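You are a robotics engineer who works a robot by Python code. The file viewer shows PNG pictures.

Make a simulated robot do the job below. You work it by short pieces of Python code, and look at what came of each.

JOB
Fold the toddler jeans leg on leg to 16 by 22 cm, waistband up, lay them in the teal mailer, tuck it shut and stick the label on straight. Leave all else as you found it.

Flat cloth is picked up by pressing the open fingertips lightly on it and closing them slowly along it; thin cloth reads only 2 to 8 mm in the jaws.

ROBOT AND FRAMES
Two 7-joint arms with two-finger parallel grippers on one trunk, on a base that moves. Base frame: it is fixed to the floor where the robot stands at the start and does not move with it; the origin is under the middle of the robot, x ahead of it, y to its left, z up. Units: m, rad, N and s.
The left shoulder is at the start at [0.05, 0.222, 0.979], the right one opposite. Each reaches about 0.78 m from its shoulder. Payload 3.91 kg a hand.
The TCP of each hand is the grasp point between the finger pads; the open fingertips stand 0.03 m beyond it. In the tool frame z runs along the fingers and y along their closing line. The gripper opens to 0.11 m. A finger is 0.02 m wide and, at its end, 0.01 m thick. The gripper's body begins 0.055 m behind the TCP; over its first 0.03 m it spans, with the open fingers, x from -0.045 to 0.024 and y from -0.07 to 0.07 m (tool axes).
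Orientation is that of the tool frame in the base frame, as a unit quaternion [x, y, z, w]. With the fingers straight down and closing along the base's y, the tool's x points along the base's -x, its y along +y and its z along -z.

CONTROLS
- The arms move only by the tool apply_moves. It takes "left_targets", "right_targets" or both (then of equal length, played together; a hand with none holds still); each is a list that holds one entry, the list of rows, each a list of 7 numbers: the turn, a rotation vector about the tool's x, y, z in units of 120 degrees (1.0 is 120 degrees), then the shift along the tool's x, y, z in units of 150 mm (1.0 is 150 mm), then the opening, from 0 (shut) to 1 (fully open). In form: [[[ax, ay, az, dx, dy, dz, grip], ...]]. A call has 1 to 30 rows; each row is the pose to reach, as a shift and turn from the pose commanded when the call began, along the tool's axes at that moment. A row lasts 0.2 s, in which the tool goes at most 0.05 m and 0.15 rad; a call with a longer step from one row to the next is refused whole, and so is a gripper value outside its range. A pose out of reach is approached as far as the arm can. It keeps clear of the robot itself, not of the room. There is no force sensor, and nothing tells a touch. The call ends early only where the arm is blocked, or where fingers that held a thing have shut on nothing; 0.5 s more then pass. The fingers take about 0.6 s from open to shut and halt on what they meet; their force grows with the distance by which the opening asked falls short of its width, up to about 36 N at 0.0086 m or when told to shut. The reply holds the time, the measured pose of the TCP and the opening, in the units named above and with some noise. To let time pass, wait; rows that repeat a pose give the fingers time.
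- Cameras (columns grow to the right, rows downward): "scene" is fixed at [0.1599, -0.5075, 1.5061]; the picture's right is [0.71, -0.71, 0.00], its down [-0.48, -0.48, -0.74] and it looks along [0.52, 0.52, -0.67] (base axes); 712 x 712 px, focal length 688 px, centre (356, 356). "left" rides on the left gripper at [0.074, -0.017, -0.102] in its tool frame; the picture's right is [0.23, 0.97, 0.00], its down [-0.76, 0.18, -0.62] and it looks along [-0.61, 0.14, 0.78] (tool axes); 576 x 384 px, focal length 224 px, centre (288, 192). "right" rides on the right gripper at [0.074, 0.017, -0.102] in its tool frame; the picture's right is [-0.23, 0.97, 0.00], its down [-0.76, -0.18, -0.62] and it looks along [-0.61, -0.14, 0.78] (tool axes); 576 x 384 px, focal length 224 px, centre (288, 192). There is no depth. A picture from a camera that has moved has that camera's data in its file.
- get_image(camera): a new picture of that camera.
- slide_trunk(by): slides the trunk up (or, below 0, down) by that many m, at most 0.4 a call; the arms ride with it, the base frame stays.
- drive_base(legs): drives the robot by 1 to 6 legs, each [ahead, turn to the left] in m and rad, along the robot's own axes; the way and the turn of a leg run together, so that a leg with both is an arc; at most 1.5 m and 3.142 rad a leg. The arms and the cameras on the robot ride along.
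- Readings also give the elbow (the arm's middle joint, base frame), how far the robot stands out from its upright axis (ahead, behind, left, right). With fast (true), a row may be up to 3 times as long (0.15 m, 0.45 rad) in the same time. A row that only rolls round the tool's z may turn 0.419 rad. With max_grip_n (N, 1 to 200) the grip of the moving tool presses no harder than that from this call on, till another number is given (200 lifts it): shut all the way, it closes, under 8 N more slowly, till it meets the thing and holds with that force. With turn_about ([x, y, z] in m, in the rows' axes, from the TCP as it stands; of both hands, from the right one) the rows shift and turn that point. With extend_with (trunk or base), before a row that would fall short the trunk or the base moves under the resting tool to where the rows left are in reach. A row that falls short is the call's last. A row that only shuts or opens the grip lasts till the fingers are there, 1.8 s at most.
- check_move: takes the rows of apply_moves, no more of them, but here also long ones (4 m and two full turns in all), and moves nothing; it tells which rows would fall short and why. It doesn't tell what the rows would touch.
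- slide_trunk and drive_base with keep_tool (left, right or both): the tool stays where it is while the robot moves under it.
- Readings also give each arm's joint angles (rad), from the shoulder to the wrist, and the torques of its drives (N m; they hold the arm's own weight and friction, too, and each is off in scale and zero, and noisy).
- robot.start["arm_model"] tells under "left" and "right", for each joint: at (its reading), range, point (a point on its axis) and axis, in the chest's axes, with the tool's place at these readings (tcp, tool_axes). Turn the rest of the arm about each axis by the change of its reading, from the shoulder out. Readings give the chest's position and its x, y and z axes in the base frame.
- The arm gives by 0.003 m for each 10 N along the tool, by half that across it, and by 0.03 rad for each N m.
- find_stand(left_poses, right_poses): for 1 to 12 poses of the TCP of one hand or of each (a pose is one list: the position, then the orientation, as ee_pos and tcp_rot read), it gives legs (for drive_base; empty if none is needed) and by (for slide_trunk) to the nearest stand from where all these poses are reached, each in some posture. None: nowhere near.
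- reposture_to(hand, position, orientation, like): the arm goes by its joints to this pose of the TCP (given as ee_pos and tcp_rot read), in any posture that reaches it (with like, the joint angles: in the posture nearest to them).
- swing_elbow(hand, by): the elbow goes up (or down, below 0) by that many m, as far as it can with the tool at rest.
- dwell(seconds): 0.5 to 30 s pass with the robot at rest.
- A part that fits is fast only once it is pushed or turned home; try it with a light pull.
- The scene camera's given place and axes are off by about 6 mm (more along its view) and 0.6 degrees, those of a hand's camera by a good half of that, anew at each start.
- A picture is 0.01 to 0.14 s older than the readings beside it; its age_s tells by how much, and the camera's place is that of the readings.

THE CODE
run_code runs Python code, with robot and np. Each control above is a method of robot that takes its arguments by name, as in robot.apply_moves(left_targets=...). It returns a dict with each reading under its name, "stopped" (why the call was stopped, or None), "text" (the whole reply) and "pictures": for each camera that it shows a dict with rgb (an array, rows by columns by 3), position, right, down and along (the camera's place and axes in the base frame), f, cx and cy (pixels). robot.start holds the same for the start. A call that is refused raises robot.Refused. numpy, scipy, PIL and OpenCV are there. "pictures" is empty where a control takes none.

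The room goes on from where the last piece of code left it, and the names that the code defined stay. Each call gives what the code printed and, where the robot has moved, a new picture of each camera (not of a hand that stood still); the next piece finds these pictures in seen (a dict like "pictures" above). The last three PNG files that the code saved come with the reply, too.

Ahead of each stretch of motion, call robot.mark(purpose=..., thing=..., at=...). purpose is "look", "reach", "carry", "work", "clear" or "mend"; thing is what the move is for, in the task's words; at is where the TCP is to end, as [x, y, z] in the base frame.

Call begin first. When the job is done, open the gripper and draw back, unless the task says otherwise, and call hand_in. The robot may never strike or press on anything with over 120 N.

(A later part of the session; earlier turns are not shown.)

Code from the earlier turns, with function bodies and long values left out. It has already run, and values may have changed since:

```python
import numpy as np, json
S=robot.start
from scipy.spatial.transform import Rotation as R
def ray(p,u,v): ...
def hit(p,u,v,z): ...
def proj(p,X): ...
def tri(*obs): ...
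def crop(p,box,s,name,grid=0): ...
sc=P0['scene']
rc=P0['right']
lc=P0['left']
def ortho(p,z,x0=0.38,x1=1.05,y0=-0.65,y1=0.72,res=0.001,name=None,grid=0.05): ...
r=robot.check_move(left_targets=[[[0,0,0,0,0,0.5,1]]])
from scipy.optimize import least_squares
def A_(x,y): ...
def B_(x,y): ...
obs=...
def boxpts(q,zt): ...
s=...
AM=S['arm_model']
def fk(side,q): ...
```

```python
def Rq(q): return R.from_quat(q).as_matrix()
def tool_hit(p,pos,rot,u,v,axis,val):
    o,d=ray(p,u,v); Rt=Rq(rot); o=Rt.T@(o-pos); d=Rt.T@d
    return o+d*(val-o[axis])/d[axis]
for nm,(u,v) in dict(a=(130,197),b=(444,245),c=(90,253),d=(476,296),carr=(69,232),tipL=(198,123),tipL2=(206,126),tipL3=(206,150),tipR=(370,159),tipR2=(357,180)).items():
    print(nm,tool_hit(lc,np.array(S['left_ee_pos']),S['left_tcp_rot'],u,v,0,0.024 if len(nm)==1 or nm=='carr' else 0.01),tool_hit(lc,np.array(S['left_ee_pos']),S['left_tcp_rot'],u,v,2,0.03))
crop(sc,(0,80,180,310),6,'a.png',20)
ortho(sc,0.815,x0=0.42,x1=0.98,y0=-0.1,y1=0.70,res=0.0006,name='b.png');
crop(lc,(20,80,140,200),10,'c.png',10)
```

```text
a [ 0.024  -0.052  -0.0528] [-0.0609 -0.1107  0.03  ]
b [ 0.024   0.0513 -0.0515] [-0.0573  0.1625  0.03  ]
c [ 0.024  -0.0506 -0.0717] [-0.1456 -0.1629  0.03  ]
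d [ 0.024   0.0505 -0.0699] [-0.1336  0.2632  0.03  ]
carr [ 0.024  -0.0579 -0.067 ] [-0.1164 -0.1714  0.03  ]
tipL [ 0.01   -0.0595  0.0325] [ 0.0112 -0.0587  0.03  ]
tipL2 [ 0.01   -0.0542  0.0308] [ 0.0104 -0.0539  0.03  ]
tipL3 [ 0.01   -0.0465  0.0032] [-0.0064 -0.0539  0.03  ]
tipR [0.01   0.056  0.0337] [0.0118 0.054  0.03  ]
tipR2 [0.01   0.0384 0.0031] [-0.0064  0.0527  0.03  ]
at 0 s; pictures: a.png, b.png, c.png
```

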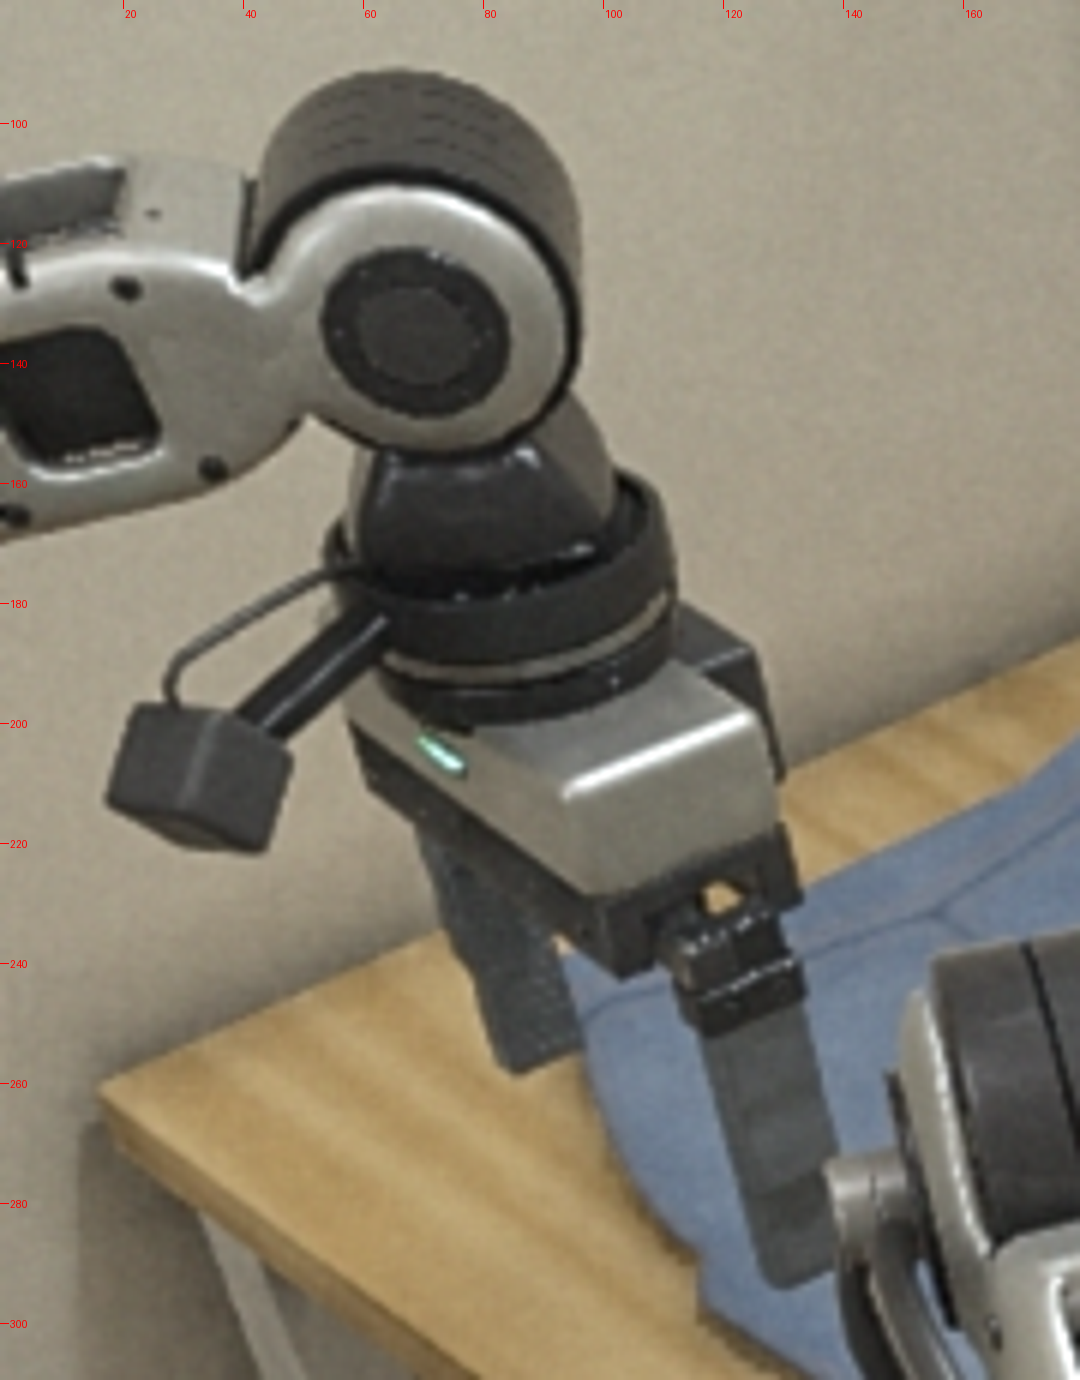

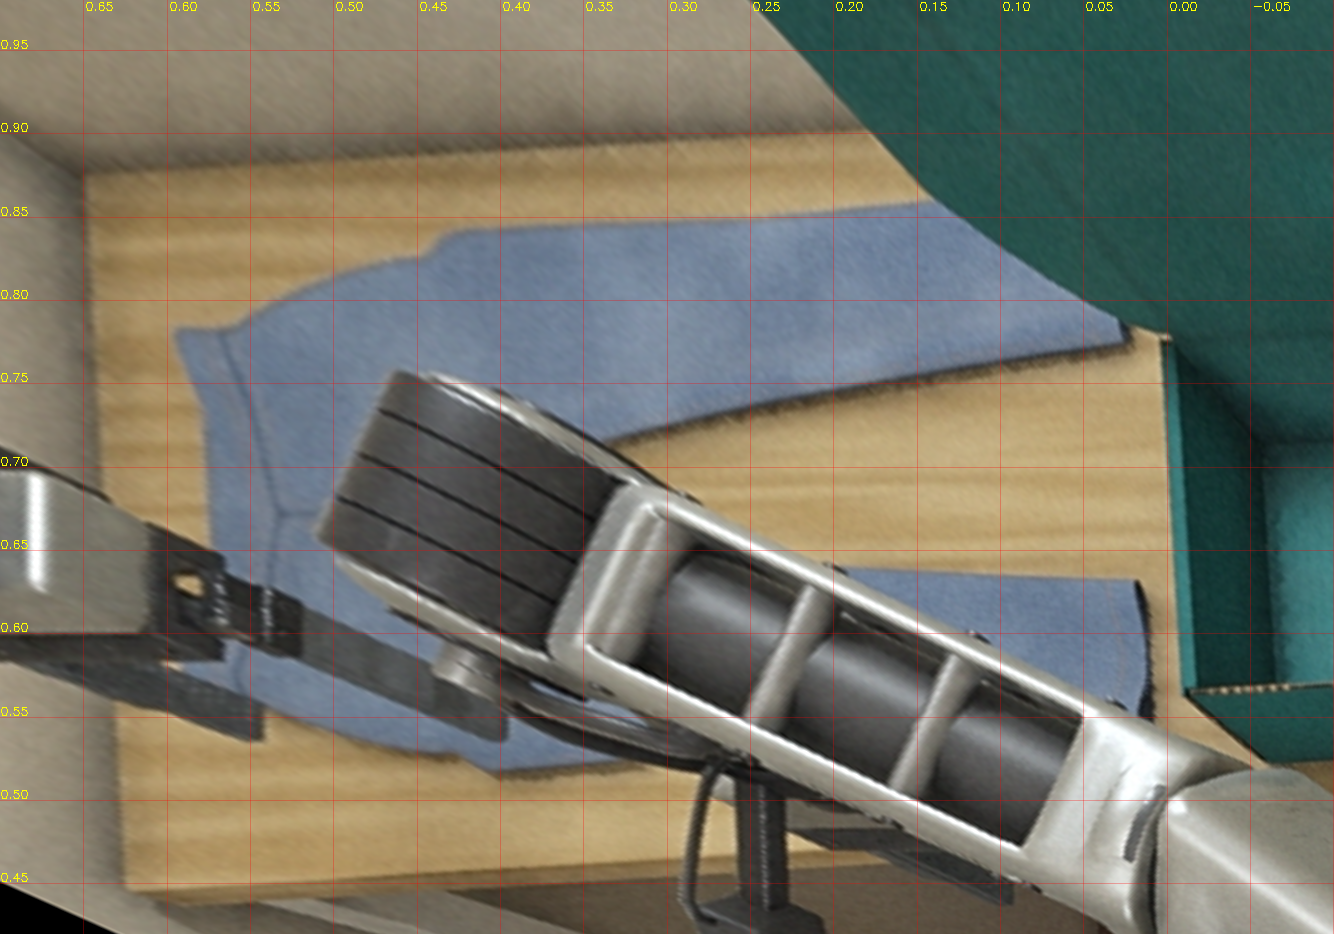

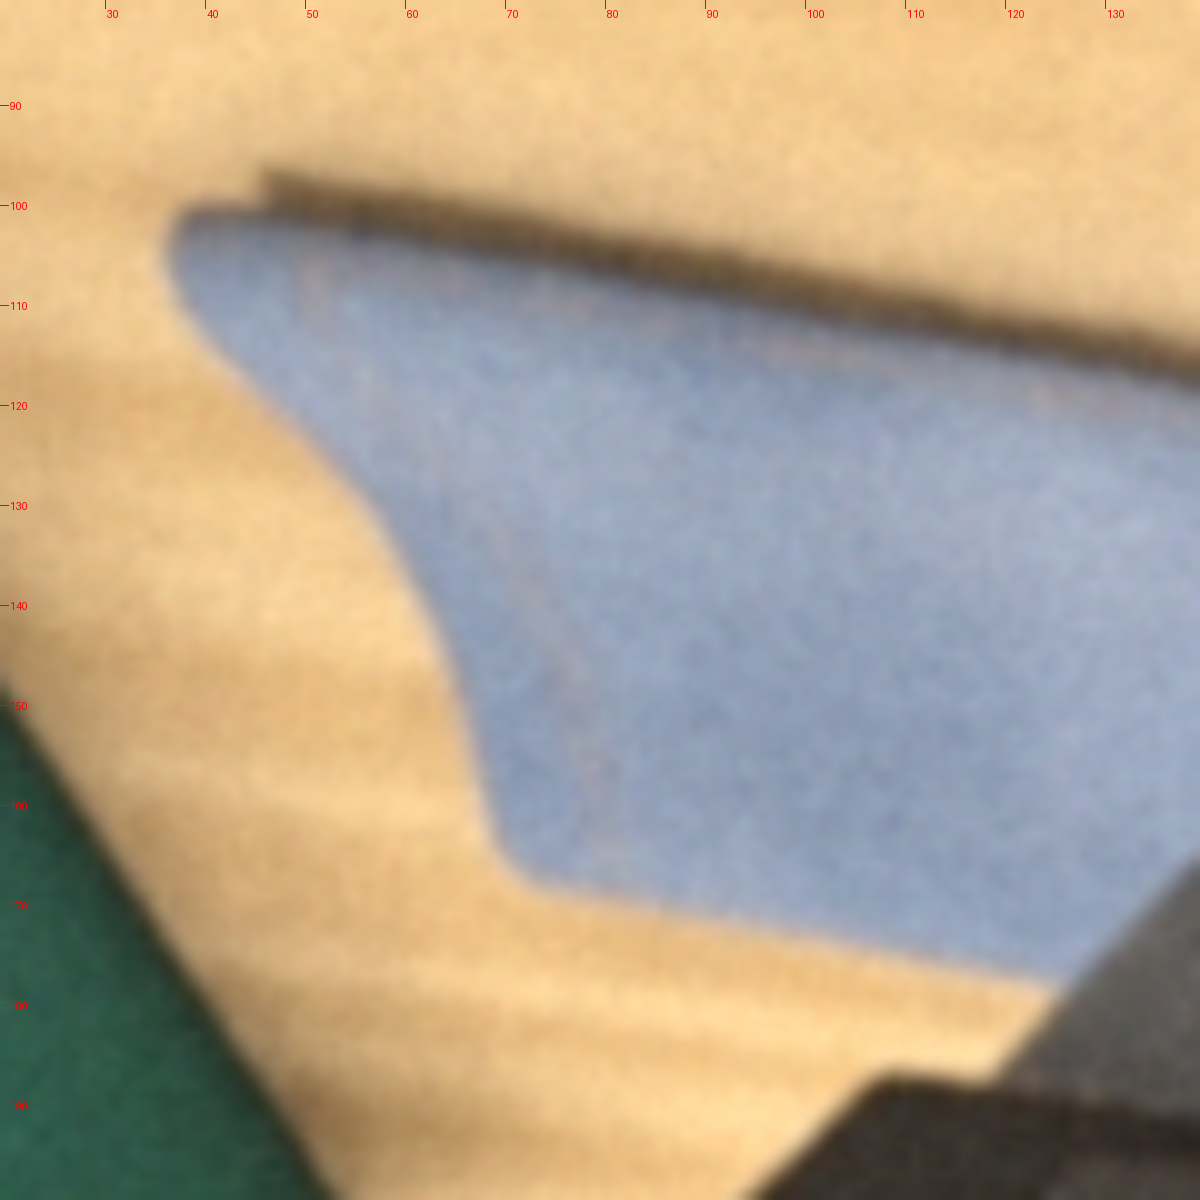

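```python
from scipy.spatial.transform import Slerp
CMD={s:(np.array(S[s+'_ee_pos']),Rq(S[s+'_tcp_rot'])) for s in('left','right')}
GR={'left':1.0,'right':1.0}
LAST=S
def row(side,p,Rm,g,base=None):
    p0,R0=base or CMD[side]
    rv=R.from_matrix(R0.T@Rm).as_rotvec()/np.radians(120); d=R0.T@(np.asarray(p)-p0)/0.15
    return [float(x) for x in (*rv,*d,g)]
def Rz(a): return R.from_euler('z',a,degrees=True).as_matrix()
def Rx(a): return R.from_euler('x',a,degrees=True).as_matrix()
def Ry(a): return R.from_euler('y',a,degrees=True).as_matrix()
DOWN=np.diag([-1.,1,-1])
for z in (0.8,0.6,1.0):
  for x in (0.25,0.2,0.15,0.1):
    r=robot.check_move(left_targets=[[row('left',[0.35,0.1,z],DOWN@Rz(180) if 0 else DOWN,0),row('left',[x,0.0,z],Ry(60)@DOWN,0)]])
    print(z,x,r['text'])
```

```text
0.8 0.25 every row is in reach
0.8 0.2 every row is in reach
0.8 0.15 every row is in reach
0.8 0.1 left hand would fall short: row 2 (row 2: the arm would meet the robot's body; short by 0.034 m and 0.14 rad; the last pose is in reach with the trunk moved by -0.05 m; with extend_with the robot looks for a place from which the rows are in reach)
0.6 0.25 every row is in reach
0.6 0.2 every row is in reach
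0.6 0.15 left hand would fall short: row 2 (row 2: the arm would meet the robot's body; short by 0.04 m and 0.192 rad; the last pose is in reach with the trunk moved by -0.15 m; with extend_with the robot looks for a place from which the rows are in reach)
0.6 0.1 left hand would fall short: row 2 (row 2: the arm would meet the robot's body; short by 0.09 m and 0.349 rad; no clear posture reaches the last pose from here; it does with the base -0.1 m ahead and 0.0 to the left; with extend_with the robot looks for a place from which the rows are in reach)
1.0 0.25 every row is in reach
1.0 0.2 every row is in reach
1.0 0.15 every row is in reach
1.0 0.1 left hand would fall short: row 2 (row 2: the arm would meet the robot's body; short by 0.037 m and 0.14 rad; the last pose is in reach with the trunk moved by 0.1 m; with extend_with the robot looks for a place from which the rows are in reach)
at 0 s; pictures: scene
```

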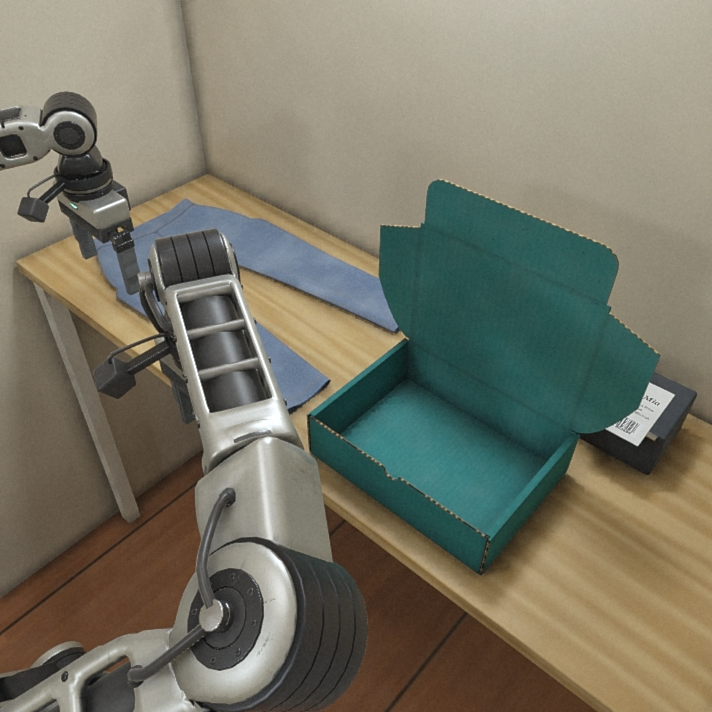

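```python
LIM={s:np.array(AM[s]['range']) for s in AM}
def chestT(bx,by,h,z): return np.array([bx,by,z]),R.from_euler('z',h).as_matrix()
def fkw(side,q,ch):
    p,Rt,pts,axs=fk(side,q); c,Rc=ch
    return Rc@p+c,Rc@Rt,pts@Rc.T+c,axs@Rc.T
def ik(side,p,Rm,ch,q0,it=60):
    q=np.array(q0,float)
    for i in range(it):
        pp,RR,pts,axs=fkw(side,q,ch)
        e=np.r_[p-pp,R.from_matrix(Rm@RR.T).as_rotvec()*0.2]
        if np.linalg.norm(e)<2e-5: break
        J=np.vstack([np.cross(axs,pp-pts).T,axs.T*0.2])
        free=np.ones(7,bool)
        for _ in range(3):
            Jf=J*free; dq=Jf.T@np.linalg.solve(Jf@Jf.T+1e-5*np.eye(6),e)
            bad=((q+dq<LIM[side][:,0]+.02)&(dq<0))|((q+dq>LIM[side][:,1]-.02)&(dq>0))
            if not (bad&free).any(): break
            free&=~bad
        dq*=min(1,0.25/max(1e-9,np.abs(dq).max()))
        q=np.clip(q+dq,LIM[side][:,0]+.02,LIM[side][:,1]-.02)
    return q,np.linalg.norm(e),pts
def family(side,p,Rm,ch,n=60,seed=0):
    rng=np.random.default_rng(seed); out=[]
    for i in range(n):
        q,e,pts=ik(side,np.array(p),Rm,ch,rng.uniform(LIM[side][:,0],LIM[side][:,1]))
        if e<1e-3: out.append((q,pts[3]))
    return out
ch=chestT(0.29,0.17,0.0,1.20)
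RRf=Rx(-18)@Rz(-90+3)@DOWN; RLf=Rx(15)@Rz(90+3)@DOWN
print(RRf,RLf)
for side,p,Rm in (('right',[0.845,0.08,0.838],RRf),('left',[0.795,0.52,0.838],RLf),('right',[0.57,0.07,0.85],RRf),('left',[0.56,0.51,0.85],RLf)):
    print(side,p)
    F=family(side,p,Rm,ch,40)
    for q,el in sorted(F,key=lambda a:a[1][2]): print('  ',q.round(2),el.round(3))
```

```text
[[-0.0523  0.9986  0.    ]
 [ 0.9498  0.0498 -0.309 ]
 [-0.3086 -0.0162 -0.9511]] [[ 0.0523 -0.9986  0.    ]
 [-0.9646 -0.0506  0.2588]
 [-0.2585 -0.0135 -0.9659]]
right [0.845, 0.08, 0.838]
   [ 1.08 -0.07 -1.1   0.63 -2.5   1.62 -0.99] [ 0.605 -0.014  1.069]
   [ 1.09 -0.06 -1.15  0.63 -2.46  1.62 -0.98] [ 0.607 -0.015  1.071]
left [0.795, 0.52, 0.838]
   [ 0.71 -0.24  0.67  1.27  2.33  1.6  -2.08] [0.543 0.334 0.989]
   [ 0.84  0.69 -0.93  1.27 -2.36  1.62 -1.1 ] [0.525 0.57  1.049]
   [ 0.95  0.74 -1.14  1.27 -2.22  1.54 -1.04] [0.533 0.58  1.072]
   [ 0.95  0.74 -1.15  1.27  0.92 -1.54  2.1 ] [0.533 0.581 1.072]
   [ 1.04  0.77 -1.31  1.27 -2.13  1.48 -0.99] [0.539 0.585 1.09 ]
   [ 1.1   0.78 -1.4   1.27 -2.07  1.44 -0.97] [0.543 0.587 1.1  ]
right [0.57, 0.07, 0.85]
   [ 0.91  0.44 -1.54  2.05 -2.21  1.93 -0.03] [ 0.56  -0.16   1.029]
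   [ 1.11  0.42 -1.75  2.05 -2.07  1.77  0.08] [ 0.589 -0.156  1.073]
left [0.56, 0.51, 0.85]
   [-0.14  1.02 -0.32  2.27 -2.47  1.77 -0.8 ] [0.336 0.643 1.039]
   [-0.06  1.13 -0.45  2.27 -2.41  1.7  -0.72] [0.35  0.657 1.064]
   [ 0.17  1.25 -0.73  2.27 -2.34  1.59 -0.61] [0.372 0.671 1.098]
   [ 1.1   1.34 -1.76  2.27  0.91 -1.39  2.71] [0.415 0.678 1.157]
at 0 s; pictures: none, as the robot has not moved
```

```python
def swivel(side,p,Rm,ch,angs=np.arange(-180,180,5)):
    """angle 0 = elbow down, + = outward"""
    c,Rc=ch; sg=1 if side=='left' else -1
    p=Rc.T@(np.array(p)-c); Rm=Rc.T@Rm
    Sh=np.array([0.05,sg*0.2222,0]); W=p-0.19*Rm[:,2]; v=W-Sh; L=np.linalg.norm(v)
    e=np.array([0.02,0,-0.2976]); f=np.array([-0.02,0,-0.288])
    qs=np.linspace(0.14,2.513,400); ds=np.linalg.norm(e+R.from_euler('y',-qs[:,None]).apply(f),axis=1)
    if L>ds.max() or L<ds.min(): return []
    q4=np.interp(-L,-ds,qs); w=e+R.from_euler('y',-q4).apply(f); a=w/L
    b=e-a*(e@a); b/=np.linalg.norm(b); Bl=np.c_[a,b,np.cross(a,b)]
    A=v/L; out_=np.array([0,sg,0.])-A*A[1]*sg; out_/=np.linalg.norm(out_); dn=np.cross(A,out_)*(-sg)
    res=[]
    for an in angs:
        B=dn*np.cos(np.radians(an))+out_*np.sin(np.radians(an))
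        Ru=np.c_[A,B,np.cross(A,B)]@Bl.T
        y,x,z=R.from_matrix(Ru).as_euler('YXZ')
        for (y_,x_,z_) in ((y,x,z),(y+np.pi,np.pi-x,z+np.pi)):
            wr=lambda t:(t+np.pi)%(2*np.pi)-np.pi
            q123=[wr(-y_),wr(sg*x_),wr(sg*z_)]
            Rw=(Ru@R.from_euler('y',-q4).as_matrix()).T@Rm@DOWN.T
            z1,y1,z2=R.from_matrix(Rw).as_euler('ZYZ')
            for (a1,b1,c1) in((z1,y1,z2),(z1+np.pi,-y1,z2+np.pi)):
                q=np.array([*q123,q4,wr(sg*a1),-b1,wr(sg*c1)])
                if np.all(q>LIM[side][:,0]+.03) and np.all(q<LIM[side][:,1]-.03):
                    res.append((an,q,Rc@(Sh+Ru@e)+c))
    return res
def summ(side,p,Rm,ch):
    r=swivel(side,p,Rm,ch,np.arange(-180,180,15))
    print(side,np.round(p,3),'n',len(r))
    for an,q,el in r: print('   ',an,q.round(2),el.round(3))
ch0=chestT(0,0,0,0.9791)
for s in('left','right'):
    r=swivel(s,*CMD[s],ch0,np.arange(-180,180,1)); b=min(r,key=lambda a:np.abs(a[1]-S[s+'_joint angles']).sum()); print(b,S[s+'_joint angles'])
ch=chestT(0.29,0.17,0.0,1.22)
for side,p,Rm in (('right',[0.845,0.08,0.838],RRf),('left',[0.795,0.52,0.838],RLf),('right',[0.57,0.07,0.86],Ry(-40)@RRf),('left',[0.56,0.51,0.86],Ry(-40)@RLf)):
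    summ(side,p,Rm,ch)
```

```text
(np.int64(110), array([ 2.2684,  0.7763, -2.0642,  1.377 ,  2.0348, -1.6939,  0.5068]), array([0.2283, 0.4181, 1.1162])) [2.264, 0.778, -2.058, 1.377, 2.03, -1.696, 0.508]
(np.int64(99), array([ 2.2676,  0.5328, -1.746 ,  1.6888, -0.9571,  1.6902, -2.0012]), array([ 0.2565, -0.3564,  1.1474])) [2.274, 0.531, -1.754, 1.689, -0.953, 1.686, -2.004]
right [0.845 0.08  0.838] n 18
    0 [ 0.92 -0.33 -0.09  0.52 -0.42 -1.58  1.86] [0.576 0.045 1.066]
    0 [ 0.92 -0.33 -0.09  0.52  2.72  1.58 -1.28] [0.576 0.045 1.066]
    15 [ 0.94 -0.26 -0.34  0.52 -0.17 -1.6   1.92] [0.581 0.031 1.066]
    30 [ 0.97 -0.2  -0.58  0.52  0.09 -1.6   1.99] [0.587 0.018 1.069]
    45 [ 1.01 -0.15 -0.83  0.52  0.34 -1.59  2.06] [0.594 0.008 1.076]
    45 [ 1.01 -0.15 -0.83  0.52 -2.8   1.59 -1.08] [0.594 0.008 1.076]
    60 [ 1.06 -0.11 -1.08  0.52  0.6  -1.56  2.12] [ 0.601 -0.001  1.086]
    60 [ 1.06 -0.11 -1.08  0.52 -2.55  1.56 -1.02] [ 0.601 -0.001  1.086]
    75 [ 1.13 -0.09 -1.32  0.52  0.85 -1.51  2.17] [ 0.608 -0.006  1.098]
    75 [ 1.13 -0.09 -1.32  0.52 -2.3   1.51 -0.97] [ 0.608 -0.006  1.098]
    90 [ 1.19 -0.08 -1.57  0.52  1.1  -1.46  2.21] [ 0.614 -0.008  1.111]
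    90 [ 1.19 -0.08 -1.57  0.52 -2.05  1.46 -0.93] [ 0.614 -0.008  1.111]
    105 [ 1.26 -0.09 -1.82  0.52  1.35 -1.39  2.23] [ 0.619 -0.006  1.124]
    105 [ 1.26 -0.09 -1.82  0.52 -1.8   1.39 -0.91] [ 0.619 -0.006  1.124]
    120 [ 1.32 -0.11 -2.07  0.52  1.6  -1.32  2.24] [ 0.622 -0.001  1.138]
    120 [ 1.32 -0.11 -2.07  0.52 -1.54  1.32 -0.9 ] [ 0.622 -0.001  1.138]
    135 [ 1.37 -0.15 -2.31  0.52  1.85 -1.26  2.23] [0.624 0.008 1.15 ]
    135 [ 1.37 -0.15 -2.31  0.52 -1.29  1.26 -0.91] [0.624 0.008 1.15 ]
left [0.795 0.52  0.838] n 29
    -135 [ 1.59 -0.27  2.38  1.22 -2.23 -0.66  1.03] [0.631 0.327 1.21 ]
    -135 [ 1.59 -0.27  2.38  1.22  0.92  0.66 -2.11] [0.631 0.327 1.21 ]
    -120 [ 1.47 -0.36  2.13  1.22 -1.93 -0.8   0.92] [0.622 0.303 1.18 ]
    -120 [ 1.47 -0.36  2.13  1.22  1.21  0.8  -2.22] [0.622 0.303 1.18 ]
    -60 [ 0.85 -0.36  1.01  1.22 -1.07 -1.39  0.97] [0.561 0.303 1.041]
    -60 [ 0.85 -0.36  1.01  1.22  2.07  1.39 -2.17] [0.561 0.303 1.041]
    -45 [ 0.73 -0.27  0.76  1.22 -0.87 -1.51  1.05] [0.545 0.327 1.014]
    -45 [ 0.73 -0.27  0.76  1.22  2.27  1.51 -2.09] [0.545 0.327 1.014]
    -30 [ 0.64 -0.15  0.53  1.22 -0.66 -1.62  1.16] [0.531 0.358 0.993]
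    -30 [ 0.64 -0.15  0.53  1.22  2.48  1.62 -1.98] [0.531 0.358 0.993]
    -15 [ 0.58 -0.02  0.3   1.22 -0.43 -1.7   1.3 ] [0.52  0.394 0.982]
    -15 [ 0.58 -0.02  0.3   1.22  2.71  1.7  -1.85] [0.52  0.394 0.982]
    0 [ 0.55  0.13  0.09  1.22 -0.2  -1.74  1.44] [0.512 0.432 0.98 ]
    15 [ 0.56  0.28 -0.13  1.22  0.04 -1.76  1.6 ] [0.508 0.471 0.987]
    30 [ 0.59  0.42 -0.36  1.22  0.28 -1.73  1.75] [0.509 0.507 1.003]
    45 [ 0.67  0.55 -0.61  1.22  0.51 -1.67  1.89] [0.514 0.538 1.027]
    45 [ 0.67  0.55 -0.61  1.22 -2.63  1.67 -1.25] [0.514 0.538 1.027]
    60 [ 0.79  0.66 -0.9   1.22  0.73 -1.58  2.01] [0.523 0.562 1.057]
    60 [ 0.79  0.66 -0.9   1.22 -2.41  1.58 -1.13] [0.523 0.562 1.057]
    75 [ 0.96  0.73 -1.22  1.22  0.94 -1.47  2.12] [0.536 0.577 1.092]
    75 [ 0.96  0.73 -1.22  1.22 -2.2   1.47 -1.03] [0.536 0.577 1.092]
    90 [ 1.16  0.76 -1.57  1.22  1.14 -1.34  2.19] [0.551 0.582 1.128]
    90 [ 1.16  0.76 -1.57  1.22 -2.    1.34 -0.95] [0.551 0.582 1.128]
    105 [ 1.36  0.73 -1.92  1.22  1.34 -1.2   2.25] [0.567 0.577 1.164]
    105 [ 1.36  0.73 -1.92  1.22 -1.8   1.2  -0.9 ] [0.567 0.577 1.164]
    120 [ 1.52  0.66 -2.25  1.22  1.54 -1.04  2.27] [0.584 0.562 1.196]
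    120 [ 1.52  0.66 -2.25  1.22 -1.6   1.04 -0.87] [0.584 0.562 1.196]
    135 [ 1.65  0.55 -2.53  1.22  1.77 -0.89  2.25] [0.6   0.538 1.223]
    135 [ 1.65  0.55 -2.53  1.22 -1.38  0.89 -0.89] [0.6   0.538 1.223]
right [0.57 0.07 0.86] n 18
    0 [-0.67 -0.29 -0.56  2.17 -1.09 -1.12  2.  ] [0.178 0.044 0.989]
    0 [-0.67 -0.29 -0.56  2.17  2.05  1.12 -1.14] [0.178 0.044 0.989]
    15 [-0.54 -0.11 -0.67  2.17 -1.01 -1.32  2.12] [ 0.203 -0.009  0.959]
    15 [-0.54 -0.11 -0.67  2.17  2.13  1.32 -1.02] [ 0.203 -0.009  0.959]
    30 [-0.38  0.07 -0.79  2.17 -0.92 -1.51  2.26] [ 0.241 -0.057  0.939]
    30 [-0.38  0.07 -0.79  2.17  2.22  1.51 -0.88] [ 0.241 -0.057  0.939]
    45 [-0.21  0.21 -0.95  2.17 -0.8  -1.69  2.41] [ 0.291 -0.099  0.93 ]
    45 [-0.21  0.21 -0.95  2.17  2.34  1.69 -0.73] [ 0.291 -0.099  0.93 ]
    60 [-0.    0.33 -1.13  2.17 -0.65 -1.85  2.59] [ 0.347 -0.131  0.933]
    60 [-0.    0.33 -1.13  2.17  2.49  1.85 -0.55] [ 0.347 -0.131  0.933]
    75 [ 0.23  0.41 -1.34  2.17 -0.46 -1.97  2.8 ] [ 0.408 -0.152  0.947]
    75 [ 0.23  0.41 -1.34  2.17  2.68  1.97 -0.34] [ 0.408 -0.152  0.947]
    135 [ 1.16  0.21 -2.2   2.17  0.46 -1.97 -2.46] [ 0.605 -0.099  1.091]
    135 [ 1.16  0.21 -2.2   2.17 -2.68  1.97  0.68] [ 0.605 -0.099  1.091]
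    150 [ 1.33  0.07 -2.35  2.17  0.65 -1.84 -2.25] [ 0.626 -0.057  1.136]
    150 [ 1.33  0.07 -2.35  2.17 -2.49  1.84  0.89] [ 0.626 -0.057  1.136]
    165 [ 1.49 -0.11 -2.47  2.17  0.8  -1.69 -2.07] [ 0.632 -0.009  1.179]
    165 [ 1.49 -0.11 -2.47  2.17 -2.34  1.69  1.07] [ 0.632 -0.009  1.179]
left [0.56 0.51 0.86] n 8
    -30 [-0.57 -0.34  0.49  2.39  0.15 -1.02  1.1 ] [0.203 0.302 0.971]
    -15 [-0.67 -0.12  0.36  2.39  0.08 -0.99  1.39] [0.171 0.364 0.976]
    0 [-0.74  0.11  0.25  2.39  0.01 -0.98  1.69] [0.155 0.43  0.989]
    15 [-0.79  0.34  0.16  2.39 -0.07 -0.99  1.99] [0.156 0.496 1.01 ]
    30 [-0.82  0.58  0.07  2.39 -0.14 -1.01  2.28] [0.172 0.557 1.037]
    45 [-0.83  0.82 -0.03  2.39 -0.2  -1.06  2.56] [0.204 0.61  1.068]
    60 [-0.79  1.06 -0.17  2.39 -0.24 -1.11  2.84] [0.249 0.65  1.101]
    90 [ 0.44  1.44 -1.57  2.39 -0.27 -1.24 -2.93] [0.365 0.684 1.166]
at 0 s; pictures: none, as the robot has not moved
```

```python
def show(r,torq=False):
    global LAST
    LAST=r
    print('t',r['time_s'],'stopped',r['stopped'],'base',r['robot x, y, heading'],'chest',r['chest position'],'out',r['stands out'])
    for s in('left','right'):
        print(' ',s,r[s+'_ee_pos'],r[s+'_tcp_rot'],'gap',r[s+'_finger_gap'],'elb',r[s+'_elbow'],'q',r[s+'_joint angles'], r[s+'_joint torques'] if torq else '')
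def sync(r,sides=('left','right')):
    for s in sides: CMD[s]=(np.array(r[s+'_ee_pos']),Rq(r[s+'_tcp_rot']))
robot.mark(purpose='reach',thing='toddler jeans',at=[0.795,0.52,0.84])
r=robot.slide_trunk(by=0.24,keep_tool='both'); show(r); print(r['text'])
```

```text
t 4.1 stopped None base [-0.0036, 0.0015, 0.001] chest [-0.0, -0.0, 1.2186] out [0.53, 0.29, 0.5, 0.43]
  left [0.4856, 0.2957, 0.9695] [0.0, 1.0, 0.0, -0.001] gap 0.11 elb [0.256, 0.432, 1.27] q [1.871, 0.833, -2.217, 1.552, 1.798, -1.164, 0.607] 
  right [0.3902, -0.1043, 1.0028] [0.001, 1.0, 0.0, 0.0] gap 0.11 elb [0.303, -0.36, 1.295] q [1.899, 0.541, -2.042, 1.955, -1.408, 1.196, -1.824] 
time_s: 4.1
left_ee_pos: [0.4856, 0.2957, 0.9695]
left_tcp_rot: [0.0, 1.0, 0.0, -0.001]
left_finger_gap: 0.11
left_joint angles: [1.871, 0.833, -2.217, 1.552, 1.798, -1.164, 0.607]
left_joint torques: [11.46, -1.76, 5.84, -1.84, -0.05, -0.01, 0.06]
left_elbow: [0.256, 0.432, 1.27]
right_ee_pos: [0.3902, -0.1043, 1.0028]
right_tcp_rot: [0.001, 1.0, 0.0, 0.0]
right_finger_gap: 0.11
right_joint angles: [1.899, 0.541, -2.042, 1.955, -1.408, 1.196, -1.824]
right_joint torques: [11.73, -0.29, 5.14, -0.39, 0.07, 0.1, 0.07]
right_elbow: [0.303, -0.36, 1.295]
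trunk travel left (down, up): [-0.461, 0.021]
robot x, y, heading: [-0.0036, 0.0015, 0.001]
stands out: [0.53, 0.29, 0.5, 0.43]
chest position: [-0.0, -0.0, 1.2186]
chest axes: [[1.0, 0.0, 0.0], [0.0, 1.0, 0.0], [0.0, 0.0, 1.0]]
at 4 s; pictures: scene
```

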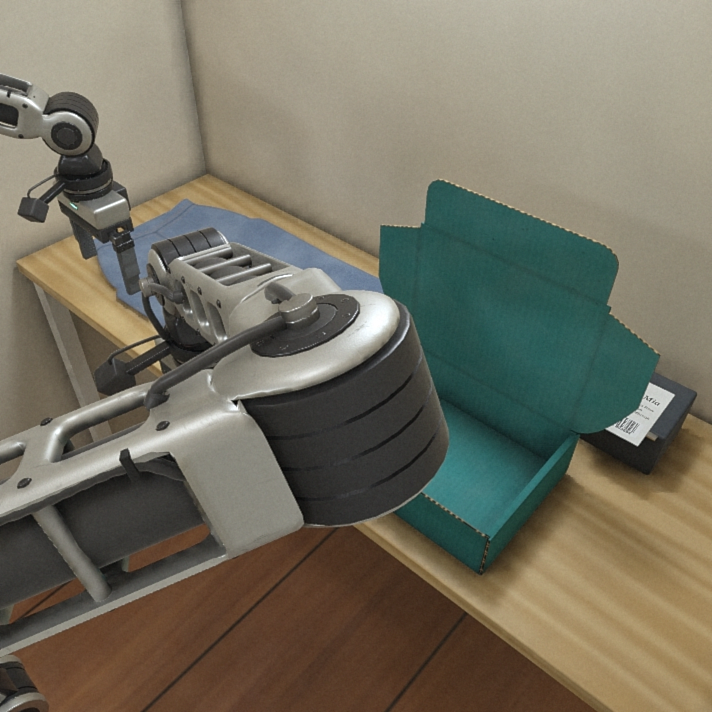

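```python
def chest(r):
    return np.array(r['chest position']),np.array(r['chest axes']).T
def swang(side,q):
    p,Rt,pts,_=fk(side,q); sg=1 if side=='left' else -1
    Sh=pts[1];W=pts[5];A=(W-Sh)/np.linalg.norm(W-Sh);out_=np.array([0,sg,0.])-A*A[1]*sg; out_/=np.linalg.norm(out_); dn=np.cross(A,out_)*(-sg)
    e=pts[3]-Sh; return np.degrees(np.arctan2(e@out_,e@dn))
for s in('left','right'):
    q=np.array(S[s+'_joint angles'])
    for z in np.linspace(0.9791,1.2186,25):
        q,e,pts=ik(s,*CMD[s],chestT(0,0,0,z),q)
    print(s,q.round(3),r[s+'_joint angles'],swang(s,q),swang(s,r[s+'_joint angles']))
```

```text
left [ 1.867  0.834 -2.21   1.552  1.796 -1.168  0.608] [1.871, 0.833, -2.217, 1.552, 1.798, -1.164, 0.607] 113.98354988494852 114.24440972850603
right [ 1.898  0.543 -2.039  1.955 -1.408  1.199 -1.826] [1.899, 0.541, -2.042, 1.955, -1.408, 1.196, -1.824] 114.09911891142006 114.2891115182597
at 4 s; pictures: none, as the robot has not moved
```

```python
def interp(keys,dp=0.02,da=0.08):
    out=[]
    for (p0,R0),(p1,R1) in zip(keys[:-1],keys[1:]):
        p0=np.array(p0,float);p1=np.array(p1,float)
        rv=R.from_matrix(R0.T@R1).as_rotvec()
        n=max(1,int(np.ceil(max(np.linalg.norm(p1-p0)/dp,np.linalg.norm(rv)/da))))
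        for i in range(1,n+1): out.append((p0+(p1-p0)*i/n,R0@R.from_rotvec(rv*i/n).as_matrix()))
    return out
def sim(side,q,keys,ch,verbose=True):
    q=np.array(q,float); res=[]
    for k in range(len(keys)-1):
        emax=0; ely=[]
        for p,Rm in interp(keys[k:k+2],0.01,0.04):
            q,e,pts=ik(side,p,Rm,ch,q); emax=max(emax,e); ely.append(pts[3][1]); res.append((q.copy(),pts,p,Rm))
        if verbose: print('   ',np.round(keys[k+1][0],3),'q',q.round(2),'sw %.0f'%swang(side,q),'elb',pts[3].round(3),'ely %.3f %.3f'%(min(ely),max(ely)),'ERR %.3f'%emax if emax>1e-3 else '')
    return q,res
ZT=0.81
JY=3.2
def J(u,y,h): # jeans frame: u across from the centre line, y along, h above table
    return np.array([0.672+(0.575-y)*np.tan(np.radians(JY))+u*np.cos(np.radians(JY)),y+u*np.sin(np.radians(JY)),ZT+h])
def tip2tcp(tip,Rm): return np.array(tip)-0.03*Rm[:,2]
def Rf(side,tilt,lean): return Rz(JY)@Ry(-tilt)@Rx(lean)@Rz(90 if side=='left' else -90)@DOWN
def foldkeys(side):
    if side=='left': pts=[(0.115,0.06,0,10),(0.115,0,0,10),(0.085,0.04,5,10),(0.0,0.09,20,8),(-0.07,0.06,35,4),(-0.10,0.02,45,0),(-0.15,0.08,45,0)]; y=0.51
    else: pts=[(0.14,0.06,0,-15),(0.14,0,0,-15),(0.11,0.04,5,-15),(0,0.09,20,-10),(-0.08,0.06,35,-4),(-0.125,0.02,45,0),(-0.17,0.08,45,0)]; y=0.07
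    return [(tip2tcp(J(u,y,h),Rf(side,t,l)),Rf(side,t,l)) for u,h,t,l in pts]
ch=chestT(0.29,0.17,0.0,1.2186)
for side,sw in (('left',(-30,-15,0)),('right',(0,15,60,100,130))):
    K=foldkeys(side)
    for an,q,el in swivel(side,*K[0],ch,sw):
        if side=='left' and q[5]>0: continue
        if side=='right' and ((an>30)!=(q[5]>0)): continue
        print(side,an,q.round(2),el.round(3)); sim(side,q,K,ch)
```

```text
left -30 [ 0.71 -0.17  0.53  1.37 -0.65 -1.84  1.07] [0.545 0.353 1.006]
    [0.791 0.511 0.84 ] q [ 0.65 -0.16  0.56  1.25 -0.61 -1.67  1.13] sw -32 elb [0.533 0.356 0.994] ely 0.353 0.356 
    [0.758 0.509 0.879] q [ 0.55 -0.23  0.54  1.59 -0.6  -1.78  1.03] sw -32 elb [0.507 0.334 0.979] ely 0.334 0.352 
    [0.666 0.505 0.928] q [ 0.29 -0.38  0.58  2.21 -0.42 -1.83  0.84] sw -36 elb [0.437 0.293 0.954] ely 0.293 0.330 
    [0.589 0.503 0.895] q [-0.23 -0.38  0.65  2.44  0.18 -1.51  0.92] sw -37 elb [0.292 0.294 0.941] ely 0.293 0.294 
    [0.555 0.503 0.851] q [-0.52 -0.38  0.7   2.33  0.61 -1.12  0.77] sw -39 elb [0.214 0.295 0.966] ely 0.294 0.296 
    [0.505 0.5   0.911] q [-0.67 -0.38  0.84  2.49  0.89 -1.2   0.74] sw -44 elb [0.175 0.296 0.989] ely 0.294 0.296 ERR 0.019
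left -15 [ 0.64 -0.02  0.32  1.37 -0.4  -1.92  1.23] [0.534 0.393 0.992]
    [0.791 0.511 0.84 ] q [ 0.59 -0.02  0.34  1.25 -0.38 -1.75  1.27] sw -17 elb [0.521 0.393 0.981] ely 0.392 0.393 
    [0.758 0.509 0.879] q [ 0.47 -0.06  0.34  1.59 -0.37 -1.87  1.21] sw -16 elb [0.491 0.381 0.962] ely 0.381 0.390 
    [0.666 0.505 0.928] q [ 0.17 -0.16  0.42  2.21 -0.23 -1.91  1.1 ] sw -20 elb [0.407 0.354 0.931] ely 0.354 0.379 
    [0.589 0.503 0.895] q [-0.26 -0.34  0.62  2.44  0.19 -1.5   0.97] sw -34 elb [0.284 0.304 0.939] ely 0.304 0.349 
    [0.555 0.503 0.851] q [-0.52 -0.38  0.7   2.33  0.61 -1.12  0.77] sw -39 elb [0.214 0.295 0.966] ely 0.294 0.300 
    [0.505 0.5   0.911] q [-0.67 -0.38  0.84  2.49  0.89 -1.2   0.74] sw -44 elb [0.175 0.296 0.99 ] ely 0.294 0.296 ERR 0.019
left 0 [ 0.61  0.14  0.11  1.37 -0.13 -1.96  1.4 ] [0.524 0.436 0.988]
    [0.791 0.511 0.84 ] q [ 0.55  0.13  0.12  1.25 -0.13 -1.79  1.43] sw -1 elb [0.512 0.433 0.978] ely 0.433 0.436 
    [0.758 0.509 0.879] q [ 0.42  0.13  0.14  1.59 -0.11 -1.91  1.41] sw -1 elb [0.479 0.433 0.958] ely 0.433 0.433 
    [0.666 0.505 0.928] q [ 0.08  0.08  0.28  2.21 -0.01 -1.94  1.37] sw -4 elb [0.384 0.421 0.925] ely 0.421 0.432 
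    [0.589 0.503 0.895] q [-0.41 -0.09  0.47  2.44  0.26 -1.43  1.25] sw -16 elb [0.238 0.374 0.939] ely 0.374 0.417 
    [0.555 0.503 0.851] q [-0.68 -0.16  0.53  2.33  0.59 -0.96  1.03] sw -23 elb [0.168 0.355 0.978] ely 0.355 0.368 
    [0.505 0.5   0.911] q [-1.07  0.12  0.53  2.49  0.76 -0.71  1.27] sw -5 elb [0.09  0.437 1.063] ely 0.352 0.437 ERR 0.019
right 0 [ 0.85 -0.32 -0.15  0.87 -0.35 -1.82  1.78] [0.565 0.043 1.048]
    [0.84  0.086 0.839] q [ 0.85 -0.31 -0.14  0.67 -0.35 -1.63  1.84] sw 2 elb [0.565 0.041 1.046] ely 0.041 0.043 
    [0.807 0.084 0.879] q [ 0.63 -0.3  -0.22  1.18 -0.4  -1.83  1.77] sw 0 elb [0.521 0.041 1.001] ely 0.041 0.041 
    [0.69  0.075 0.928] q [ 0.15 -0.24 -0.41  2.03 -0.48 -1.95  1.72] sw 1 elb [0.401 0.026 0.937] ely 0.026 0.040 
    [0.603 0.067 0.895] q [-0.35 -0.01 -0.56  2.36 -0.49 -1.5   1.9 ] sw 14 elb [ 0.255 -0.039  0.933] ely -0.039 0.022 
    [0.554 0.062 0.851] q [-0.65  0.2  -0.57  2.33 -0.61 -1.    2.17] sw 26 elb [ 0.176 -0.1    0.974] ely -0.100 -0.049 
    [0.509 0.059 0.911] q [ 0.23  0.65 -1.63  2.48 -0.65 -1.81  2.98] sw 93 elb [ 0.395 -0.216  0.975] ely -0.222 -0.100 ERR 0.019
right 15 [ 0.88 -0.21 -0.38  0.87 -0.09 -1.85  1.89] [0.575 0.017 1.049]
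    [0.84  0.086 0.839] q [ 0.87 -0.23 -0.39  0.67 -0.09 -1.65  1.92] sw 17 elb [0.572 0.022 1.047] ely 0.018 0.022 
    [0.807 0.084 0.879] q [ 0.67 -0.16 -0.43  1.18 -0.13 -1.87  1.92] sw 16 elb [0.537 0.004 1.001] ely 0.004 0.017 
    [0.69  0.075 0.928] q [ 0.19 -0.16 -0.46  2.03 -0.39 -1.98  1.81] sw 7 elb [0.413 0.003 0.935] ely -0.017 0.004 
    [0.603 0.067 0.895] q [-0.29  0.08 -0.6   2.36 -0.45 -1.55  2.  ] sw 20 elb [ 0.271 -0.064  0.929] ely -0.064 -0.001 
    [0.554 0.062 0.851] q [-0.58  0.29 -0.64  2.33 -0.62 -1.06  2.27] sw 33 elb [ 0.194 -0.125  0.969] ely -0.125 -0.074 
    [0.509 0.059 0.911] q [ 0.22  0.65 -1.62  2.48 -0.65 -1.8   2.98] sw 93 elb [ 0.394 -0.216  0.975] ely -0.222 -0.125 ERR 0.019
right 60 [ 1.09  0.03 -1.08  0.87 -2.44  1.75 -0.93] [ 0.609 -0.043  1.09 ]
    [0.84  0.086 0.839] q [ 1.04 -0.04 -1.11  0.67 -2.47  1.57 -0.97] sw 62 elb [ 0.601 -0.022  1.077] ely -0.041 -0.022 
    [0.807 0.084 0.879] q [ 0.97  0.15 -1.11  1.18 -2.5   1.76 -0.78] sw 62 elb [ 0.59  -0.078  1.058] ely -0.078 -0.035 
    [0.69  0.075 0.928] q [ 0.77  0.43 -1.12  2.03 -2.63  1.93 -0.42] sw 64 elb [ 0.539 -0.16   1.024] ely -0.160 -0.088 
    [0.603 0.067 0.895] q [ 1.12  0.58 -1.94  2.36 -2.84  1.68  0.3 ] sw 110 elb [ 0.57 -0.2   1.1 ] ely -0.208 -0.166 
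    [0.554 0.062 0.851] q [ 1.37  0.09 -2.54  2.32 -2.84  1.75  1.03] sw 158 elb [ 0.628 -0.069  1.143] ely -0.183 -0.069 ERR 0.018
    [0.509 0.059 0.911] q [ 1.35  0.02 -2.54  2.48 -2.84  1.96  1.11] sw 164 elb [ 0.627 -0.048  1.137] ely -0.067 -0.048 ERR 0.024
right 100 [ 1.38  0.07 -1.74  0.87 -1.8   1.49 -0.78] [ 0.632 -0.054  1.158]
    [0.84  0.086 0.839] q [ 1.26 -0.01 -1.77  0.67 -1.83  1.38 -0.84] sw 102 elb [ 0.622 -0.029  1.125] ely -0.052 -0.029 
    [0.807 0.084 0.879] q [ 1.36  0.19 -1.78  1.18 -1.89  1.43 -0.55] sw 103 elb [ 0.628 -0.091  1.152] ely -0.091 -0.044 
    [0.69  0.075 0.928] q [ 1.43  0.49 -1.83  2.03 -2.18  1.51  0.04] sw 105 elb [ 0.608 -0.175  1.176] ely -0.175 -0.101 
    [0.603 0.067 0.895] q [ 1.26  0.53 -2.07  2.36 -2.78  1.64  0.43] sw 118 elb [ 0.591 -0.186  1.129] ely -0.187 -0.178 
    [0.554 0.062 0.851] q [ 1.37  0.1  -2.54  2.32 -2.84  1.75  1.03] sw 158 elb [ 0.628 -0.069  1.143] ely -0.162 -0.069 ERR 0.018
    [0.509 0.059 0.911] q [ 1.35  0.03 -2.54  2.48 -2.84  1.96  1.11] sw 164 elb [ 0.627 -0.049  1.136] ely -0.068 -0.049 ERR 0.024
right 130 [ 1.57 -0.01 -2.22  0.87 -1.32  1.27 -0.78] [ 0.637 -0.033  1.207]
    [0.84  0.086 0.839] q [ 1.41 -0.08 -2.25  0.67 -1.34  1.21 -0.84] sw 131 elb [ 0.63  -0.012  1.16 ] ely -0.031 -0.012 
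    [0.807 0.084 0.879] q [ 1.63  0.06 -2.29  1.18 -1.43  1.12 -0.52] sw 135 elb [ 0.638 -0.054  1.223] ely -0.054 -0.023 
    [0.69  0.075 0.928] q [ 1.94  0.2  -2.39  2.03 -1.92  1.    0.32] sw 143 elb [ 0.62  -0.097  1.31 ] ely -0.097 -0.061 
    [0.603 0.067 0.895] q [ 1.72  0.14 -2.5   2.36 -2.59  1.37  0.96] sw 155 elb [ 0.635 -0.081  1.248] ely -0.097 -0.081 
    [0.554 0.062 0.851] q [ 1.39  0.06 -2.53  2.31 -2.78  1.75  1.05] sw 159 elb [ 0.63  -0.06   1.149] ely -0.088 -0.060 ERR 0.024
    [0.509 0.059 0.911] q [ 1.4  -0.08 -2.53  2.47 -2.69  1.95  1.22] sw 170 elb [ 0.629 -0.017  1.153] ely -0.058 -0.017 ERR 0.024
at 4 s; pictures: none, as the robot has not moved
```

```python
chn=chest(r)
pre={'left':(np.array([0.41,0.19,0.95]),Ry(-35)@Rz(90)@DOWN),'right':(np.array([0.39,-0.08,0.95]),Ry(-35)@Rz(-90)@DOWN)}
QP={}
for s in pre:
    for an,q,el in swivel(s,*pre[s],chn,(0,10,20)):
        if q[5]<0: print(s,an,q.round(2),el.round(3)); QP[s,an]=q
for s,an in (('left',10),('right',10)):
    q0=np.array(r[s+'_joint angles']); q1=QP[s,an]
    for t in np.linspace(0,1,9):
        p,Rt,pts,_=fkw(s,q0+(q1-q0)*t,chn); print(s,'%.2f'%t,p.round(3),'z',Rt[:,2].round(2),'elb',pts[3].round(3))
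```

```text
left 0 [ 0.03 -0.05 -0.1   2.3  -0.1  -1.72  1.62] [0.079 0.205 0.922]
left 10 [ 0.05  0.1  -0.18  2.3  -0.01 -1.73  1.78] [0.085 0.25  0.924]
left 20 [ 0.09  0.26 -0.27  2.3   0.08 -1.72  1.94] [0.094 0.293 0.932]
right 0 [-0.02 -0.23 -0.45  2.23 -0.44 -1.69  1.77] [ 0.061 -0.146  0.93 ]
right 10 [ 0.05 -0.09 -0.52  2.23 -0.35 -1.76  1.92] [ 0.082 -0.185  0.924]
right 20 [ 0.13  0.04 -0.6   2.23 -0.24 -1.8   2.08] [ 0.106 -0.222  0.926]
left 0.00 [0.486 0.296 0.97 ] z [-0.  0. -1.] elb [0.256 0.432 1.27 ]
left 0.12 [0.472 0.217 0.941] z [ 0.02  0.02 -1.  ] elb [0.282 0.41  1.228]
left 0.25 [0.453 0.138 0.926] z [ 0.08 -0.03 -1.  ] elb [0.295 0.387 1.178]
left 0.38 [0.435 0.068 0.93 ] z [ 0.17 -0.14 -0.98] elb [0.295 0.363 1.123]
left 0.50 [0.424 0.019 0.95 ] z [ 0.27 -0.28 -0.92] elb [0.279 0.34  1.068]
left 0.62 [0.426 0.004 0.976] z [ 0.39 -0.38 -0.84] elb [0.248 0.317 1.017]
left 0.75 [0.437 0.03  0.992] z [ 0.51 -0.37 -0.77] elb [0.204 0.294 0.973]
left 0.88 [0.439 0.095 0.983] z [ 0.6  -0.24 -0.76] elb [0.148 0.272 0.941]
left 1.00 [0.41 0.19 0.95] z [ 0.57  0.   -0.82] elb [0.085 0.25  0.924]
right 0.00 [ 0.39  -0.104  1.003] z [ 0.  0. -1.] elb [ 0.303 -0.36   1.295]
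right 0.12 [0.321 0.033 1.006] z [-0.2   0.49 -0.85] elb [ 0.324 -0.338  1.24 ]
right 0.25 [0.266 0.133 1.073] z [-0.32  0.84 -0.43] elb [ 0.331 -0.315  1.179]
right 0.38 [0.26  0.178 1.17 ] z [-0.21  0.97  0.09] elb [ 0.322 -0.292  1.117]
right 0.50 [0.311 0.167 1.244] z [0.15 0.88 0.46] elb [ 0.297 -0.27   1.058]
right 0.62 [0.392 0.114 1.254] z [0.61 0.62 0.49] elb [ 0.258 -0.248  1.006]
right 0.75 [0.455 0.041 1.187] z [0.93 0.33 0.17] elb [ 0.207 -0.226  0.965]
right 0.88 [ 0.459 -0.028  1.069] z [ 0.93  0.1  -0.36] elb [ 0.147 -0.205  0.937]
right 1.00 [ 0.39 -0.08  0.95] z [ 0.57  0.   -0.82] elb [ 0.082 -0.185  0.924]
at 4 s; pictures: none, as the robot has not moved
```

```python
def devline(s,q0,q1,ch):
    P=np.array([fkw(s,q0+(q1-q0)*t,ch)[0] for t in np.linspace(0,1,15)])
    a,b=P[0],P[-1]; t=np.clip((P-a)@(b-a)/((b-a)@(b-a)),0,1)
    return np.linalg.norm(P-(a+t[:,None]*(b-a)),axis=1).max(),P
q0=np.array(r['right_joint angles'])
rng=np.random.default_rng(1); C=[]
for i in range(2500):
    q=np.array([rng.uniform(-0.5,0.5),rng.uniform(-0.2,0.3),rng.uniform(-0.7,0),rng.uniform(1.5,2.3),rng.uniform(-1.5,0.3),rng.uniform(-1.2,-0.3),rng.uniform(1.2,2.2)])
    p,Rt,pts,_=fkw('right',q,chn)
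    if not(p[0]<0.47 and -0.14<p[1]<0.03 and p[2]>0.97): continue
    d,P=devline('right',q0,q,chn)
    C.append((d,q,p,Rt,P))
C.sort(key=lambda a:a[0])
for d,q,p,Rt,P in C[:12]: print('%.3f'%d,q.round(2),p.round(3),Rt[:,2].round(2),Rt[:,0].round(2),P[:,1].max().round(3))
print([a for a,q,e in swivel('left',*pre['left'],chn,np.arange(-40,150,10)) if q[5]<0])
```

```text
0.230 [-0.11  0.16 -0.59  2.29  0.25 -0.31  1.98] [0.381 0.016 1.098] [0.74 0.63 0.23] [-0.64  0.57  0.52] 0.134
0.248 [ 0.07  0.19 -0.54  2.3   0.28 -0.75  1.81] [0.415 0.004 1.074] [ 0.75  0.65 -0.08] [-0.62  0.74  0.25] 0.142
0.249 [-0.05  0.26 -0.68  2.08 -1.22 -0.42  1.58] [ 0.433 -0.038  1.032] [0.93 0.31 0.2 ] [ 0.09  0.33 -0.94] 0.15
0.257 [ 0.22  0.29 -0.56  2.23 -0.02 -0.39  1.86] [ 0.449 -0.021  1.158] [0.77 0.56 0.3 ] [-0.56  0.82 -0.1 ] 0.131
0.257 [ 0.31  0.27 -0.55  2.15  0.21 -0.35  1.44] [ 0.466 -0.012  1.172] [0.73 0.61 0.32] [-0.51  0.79 -0.34] 0.132
0.258 [-0.1   0.17 -0.66  2.28 -0.72 -0.45  2.19] [ 0.404 -0.019  1.086] [0.91 0.38 0.19] [-0.37  0.93 -0.06] 0.15
0.258 [-0.14  0.16 -0.61  2.15 -0.31 -0.35  1.8 ] [0.411 0.001 1.018] [0.87 0.5  0.04] [-0.49  0.86 -0.11] 0.15
0.259 [-0.07  0.29 -0.62  2.12 -0.96 -0.37  1.96] [ 0.435 -0.045  1.03 ] [0.92 0.36 0.16] [-0.19  0.76 -0.62] 0.142
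0.260 [ 0.25  0.16 -0.61  2.19 -0.05 -0.64  1.95] [0.462 0.009 1.129] [0.83 0.54 0.11] [-0.55  0.83  0.06] 0.153
0.265 [ 0.02  0.14 -0.64  1.93 -0.97 -0.34  1.52] [ 0.47  -0.009  1.008] [0.93 0.36 0.12] [-0.07  0.48 -0.88] 0.167
0.266 [ 0.29  0.09 -0.6   2.16 -0.04 -0.55  1.93] [0.464 0.02  1.167] [0.8  0.55 0.23] [-0.58  0.81  0.09] 0.158
0.266 [-0.18  0.29 -0.58  2.22 -0.7  -0.39  1.49] [ 0.408 -0.052  1.019] [0.92 0.38 0.06] [-0.2   0.62 -0.76] 0.137
[np.int64(-20), np.int64(-10), np.int64(0), np.int64(10), np.int64(20), np.int64(30), np.int64(40), np.int64(50), np.int64(60), np.int64(70), np.int64(80), np.int64(120)]
at 4 s; pictures: none, as the robot has not moved
```

```python
def quat(Rm): return [float(x) for x in R.from_matrix(Rm).as_quat()]
def fl(v): return [float(x) for x in v]
pre['left']=(np.array([0.41,0.19,0.95]),Ry(-35)@Rz(90)@DOWN)
qL=[q for an,q,el in swivel('left',*pre['left'],chn,(0,)) if q[5]<0][0]
robot.mark(purpose='reach',thing='toddler jeans',at=[0.795,0.52,0.84])
try:
    r=robot.reposture_to(hand='left',position=fl(pre['left'][0]),orientation=quat(pre['left'][1]),like=fl(qL)); show(r)
except robot.Refused as e: print('refused',e)
```

```text
refused it found no way there; nothing moved
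at 4 s; pictures: scene
```

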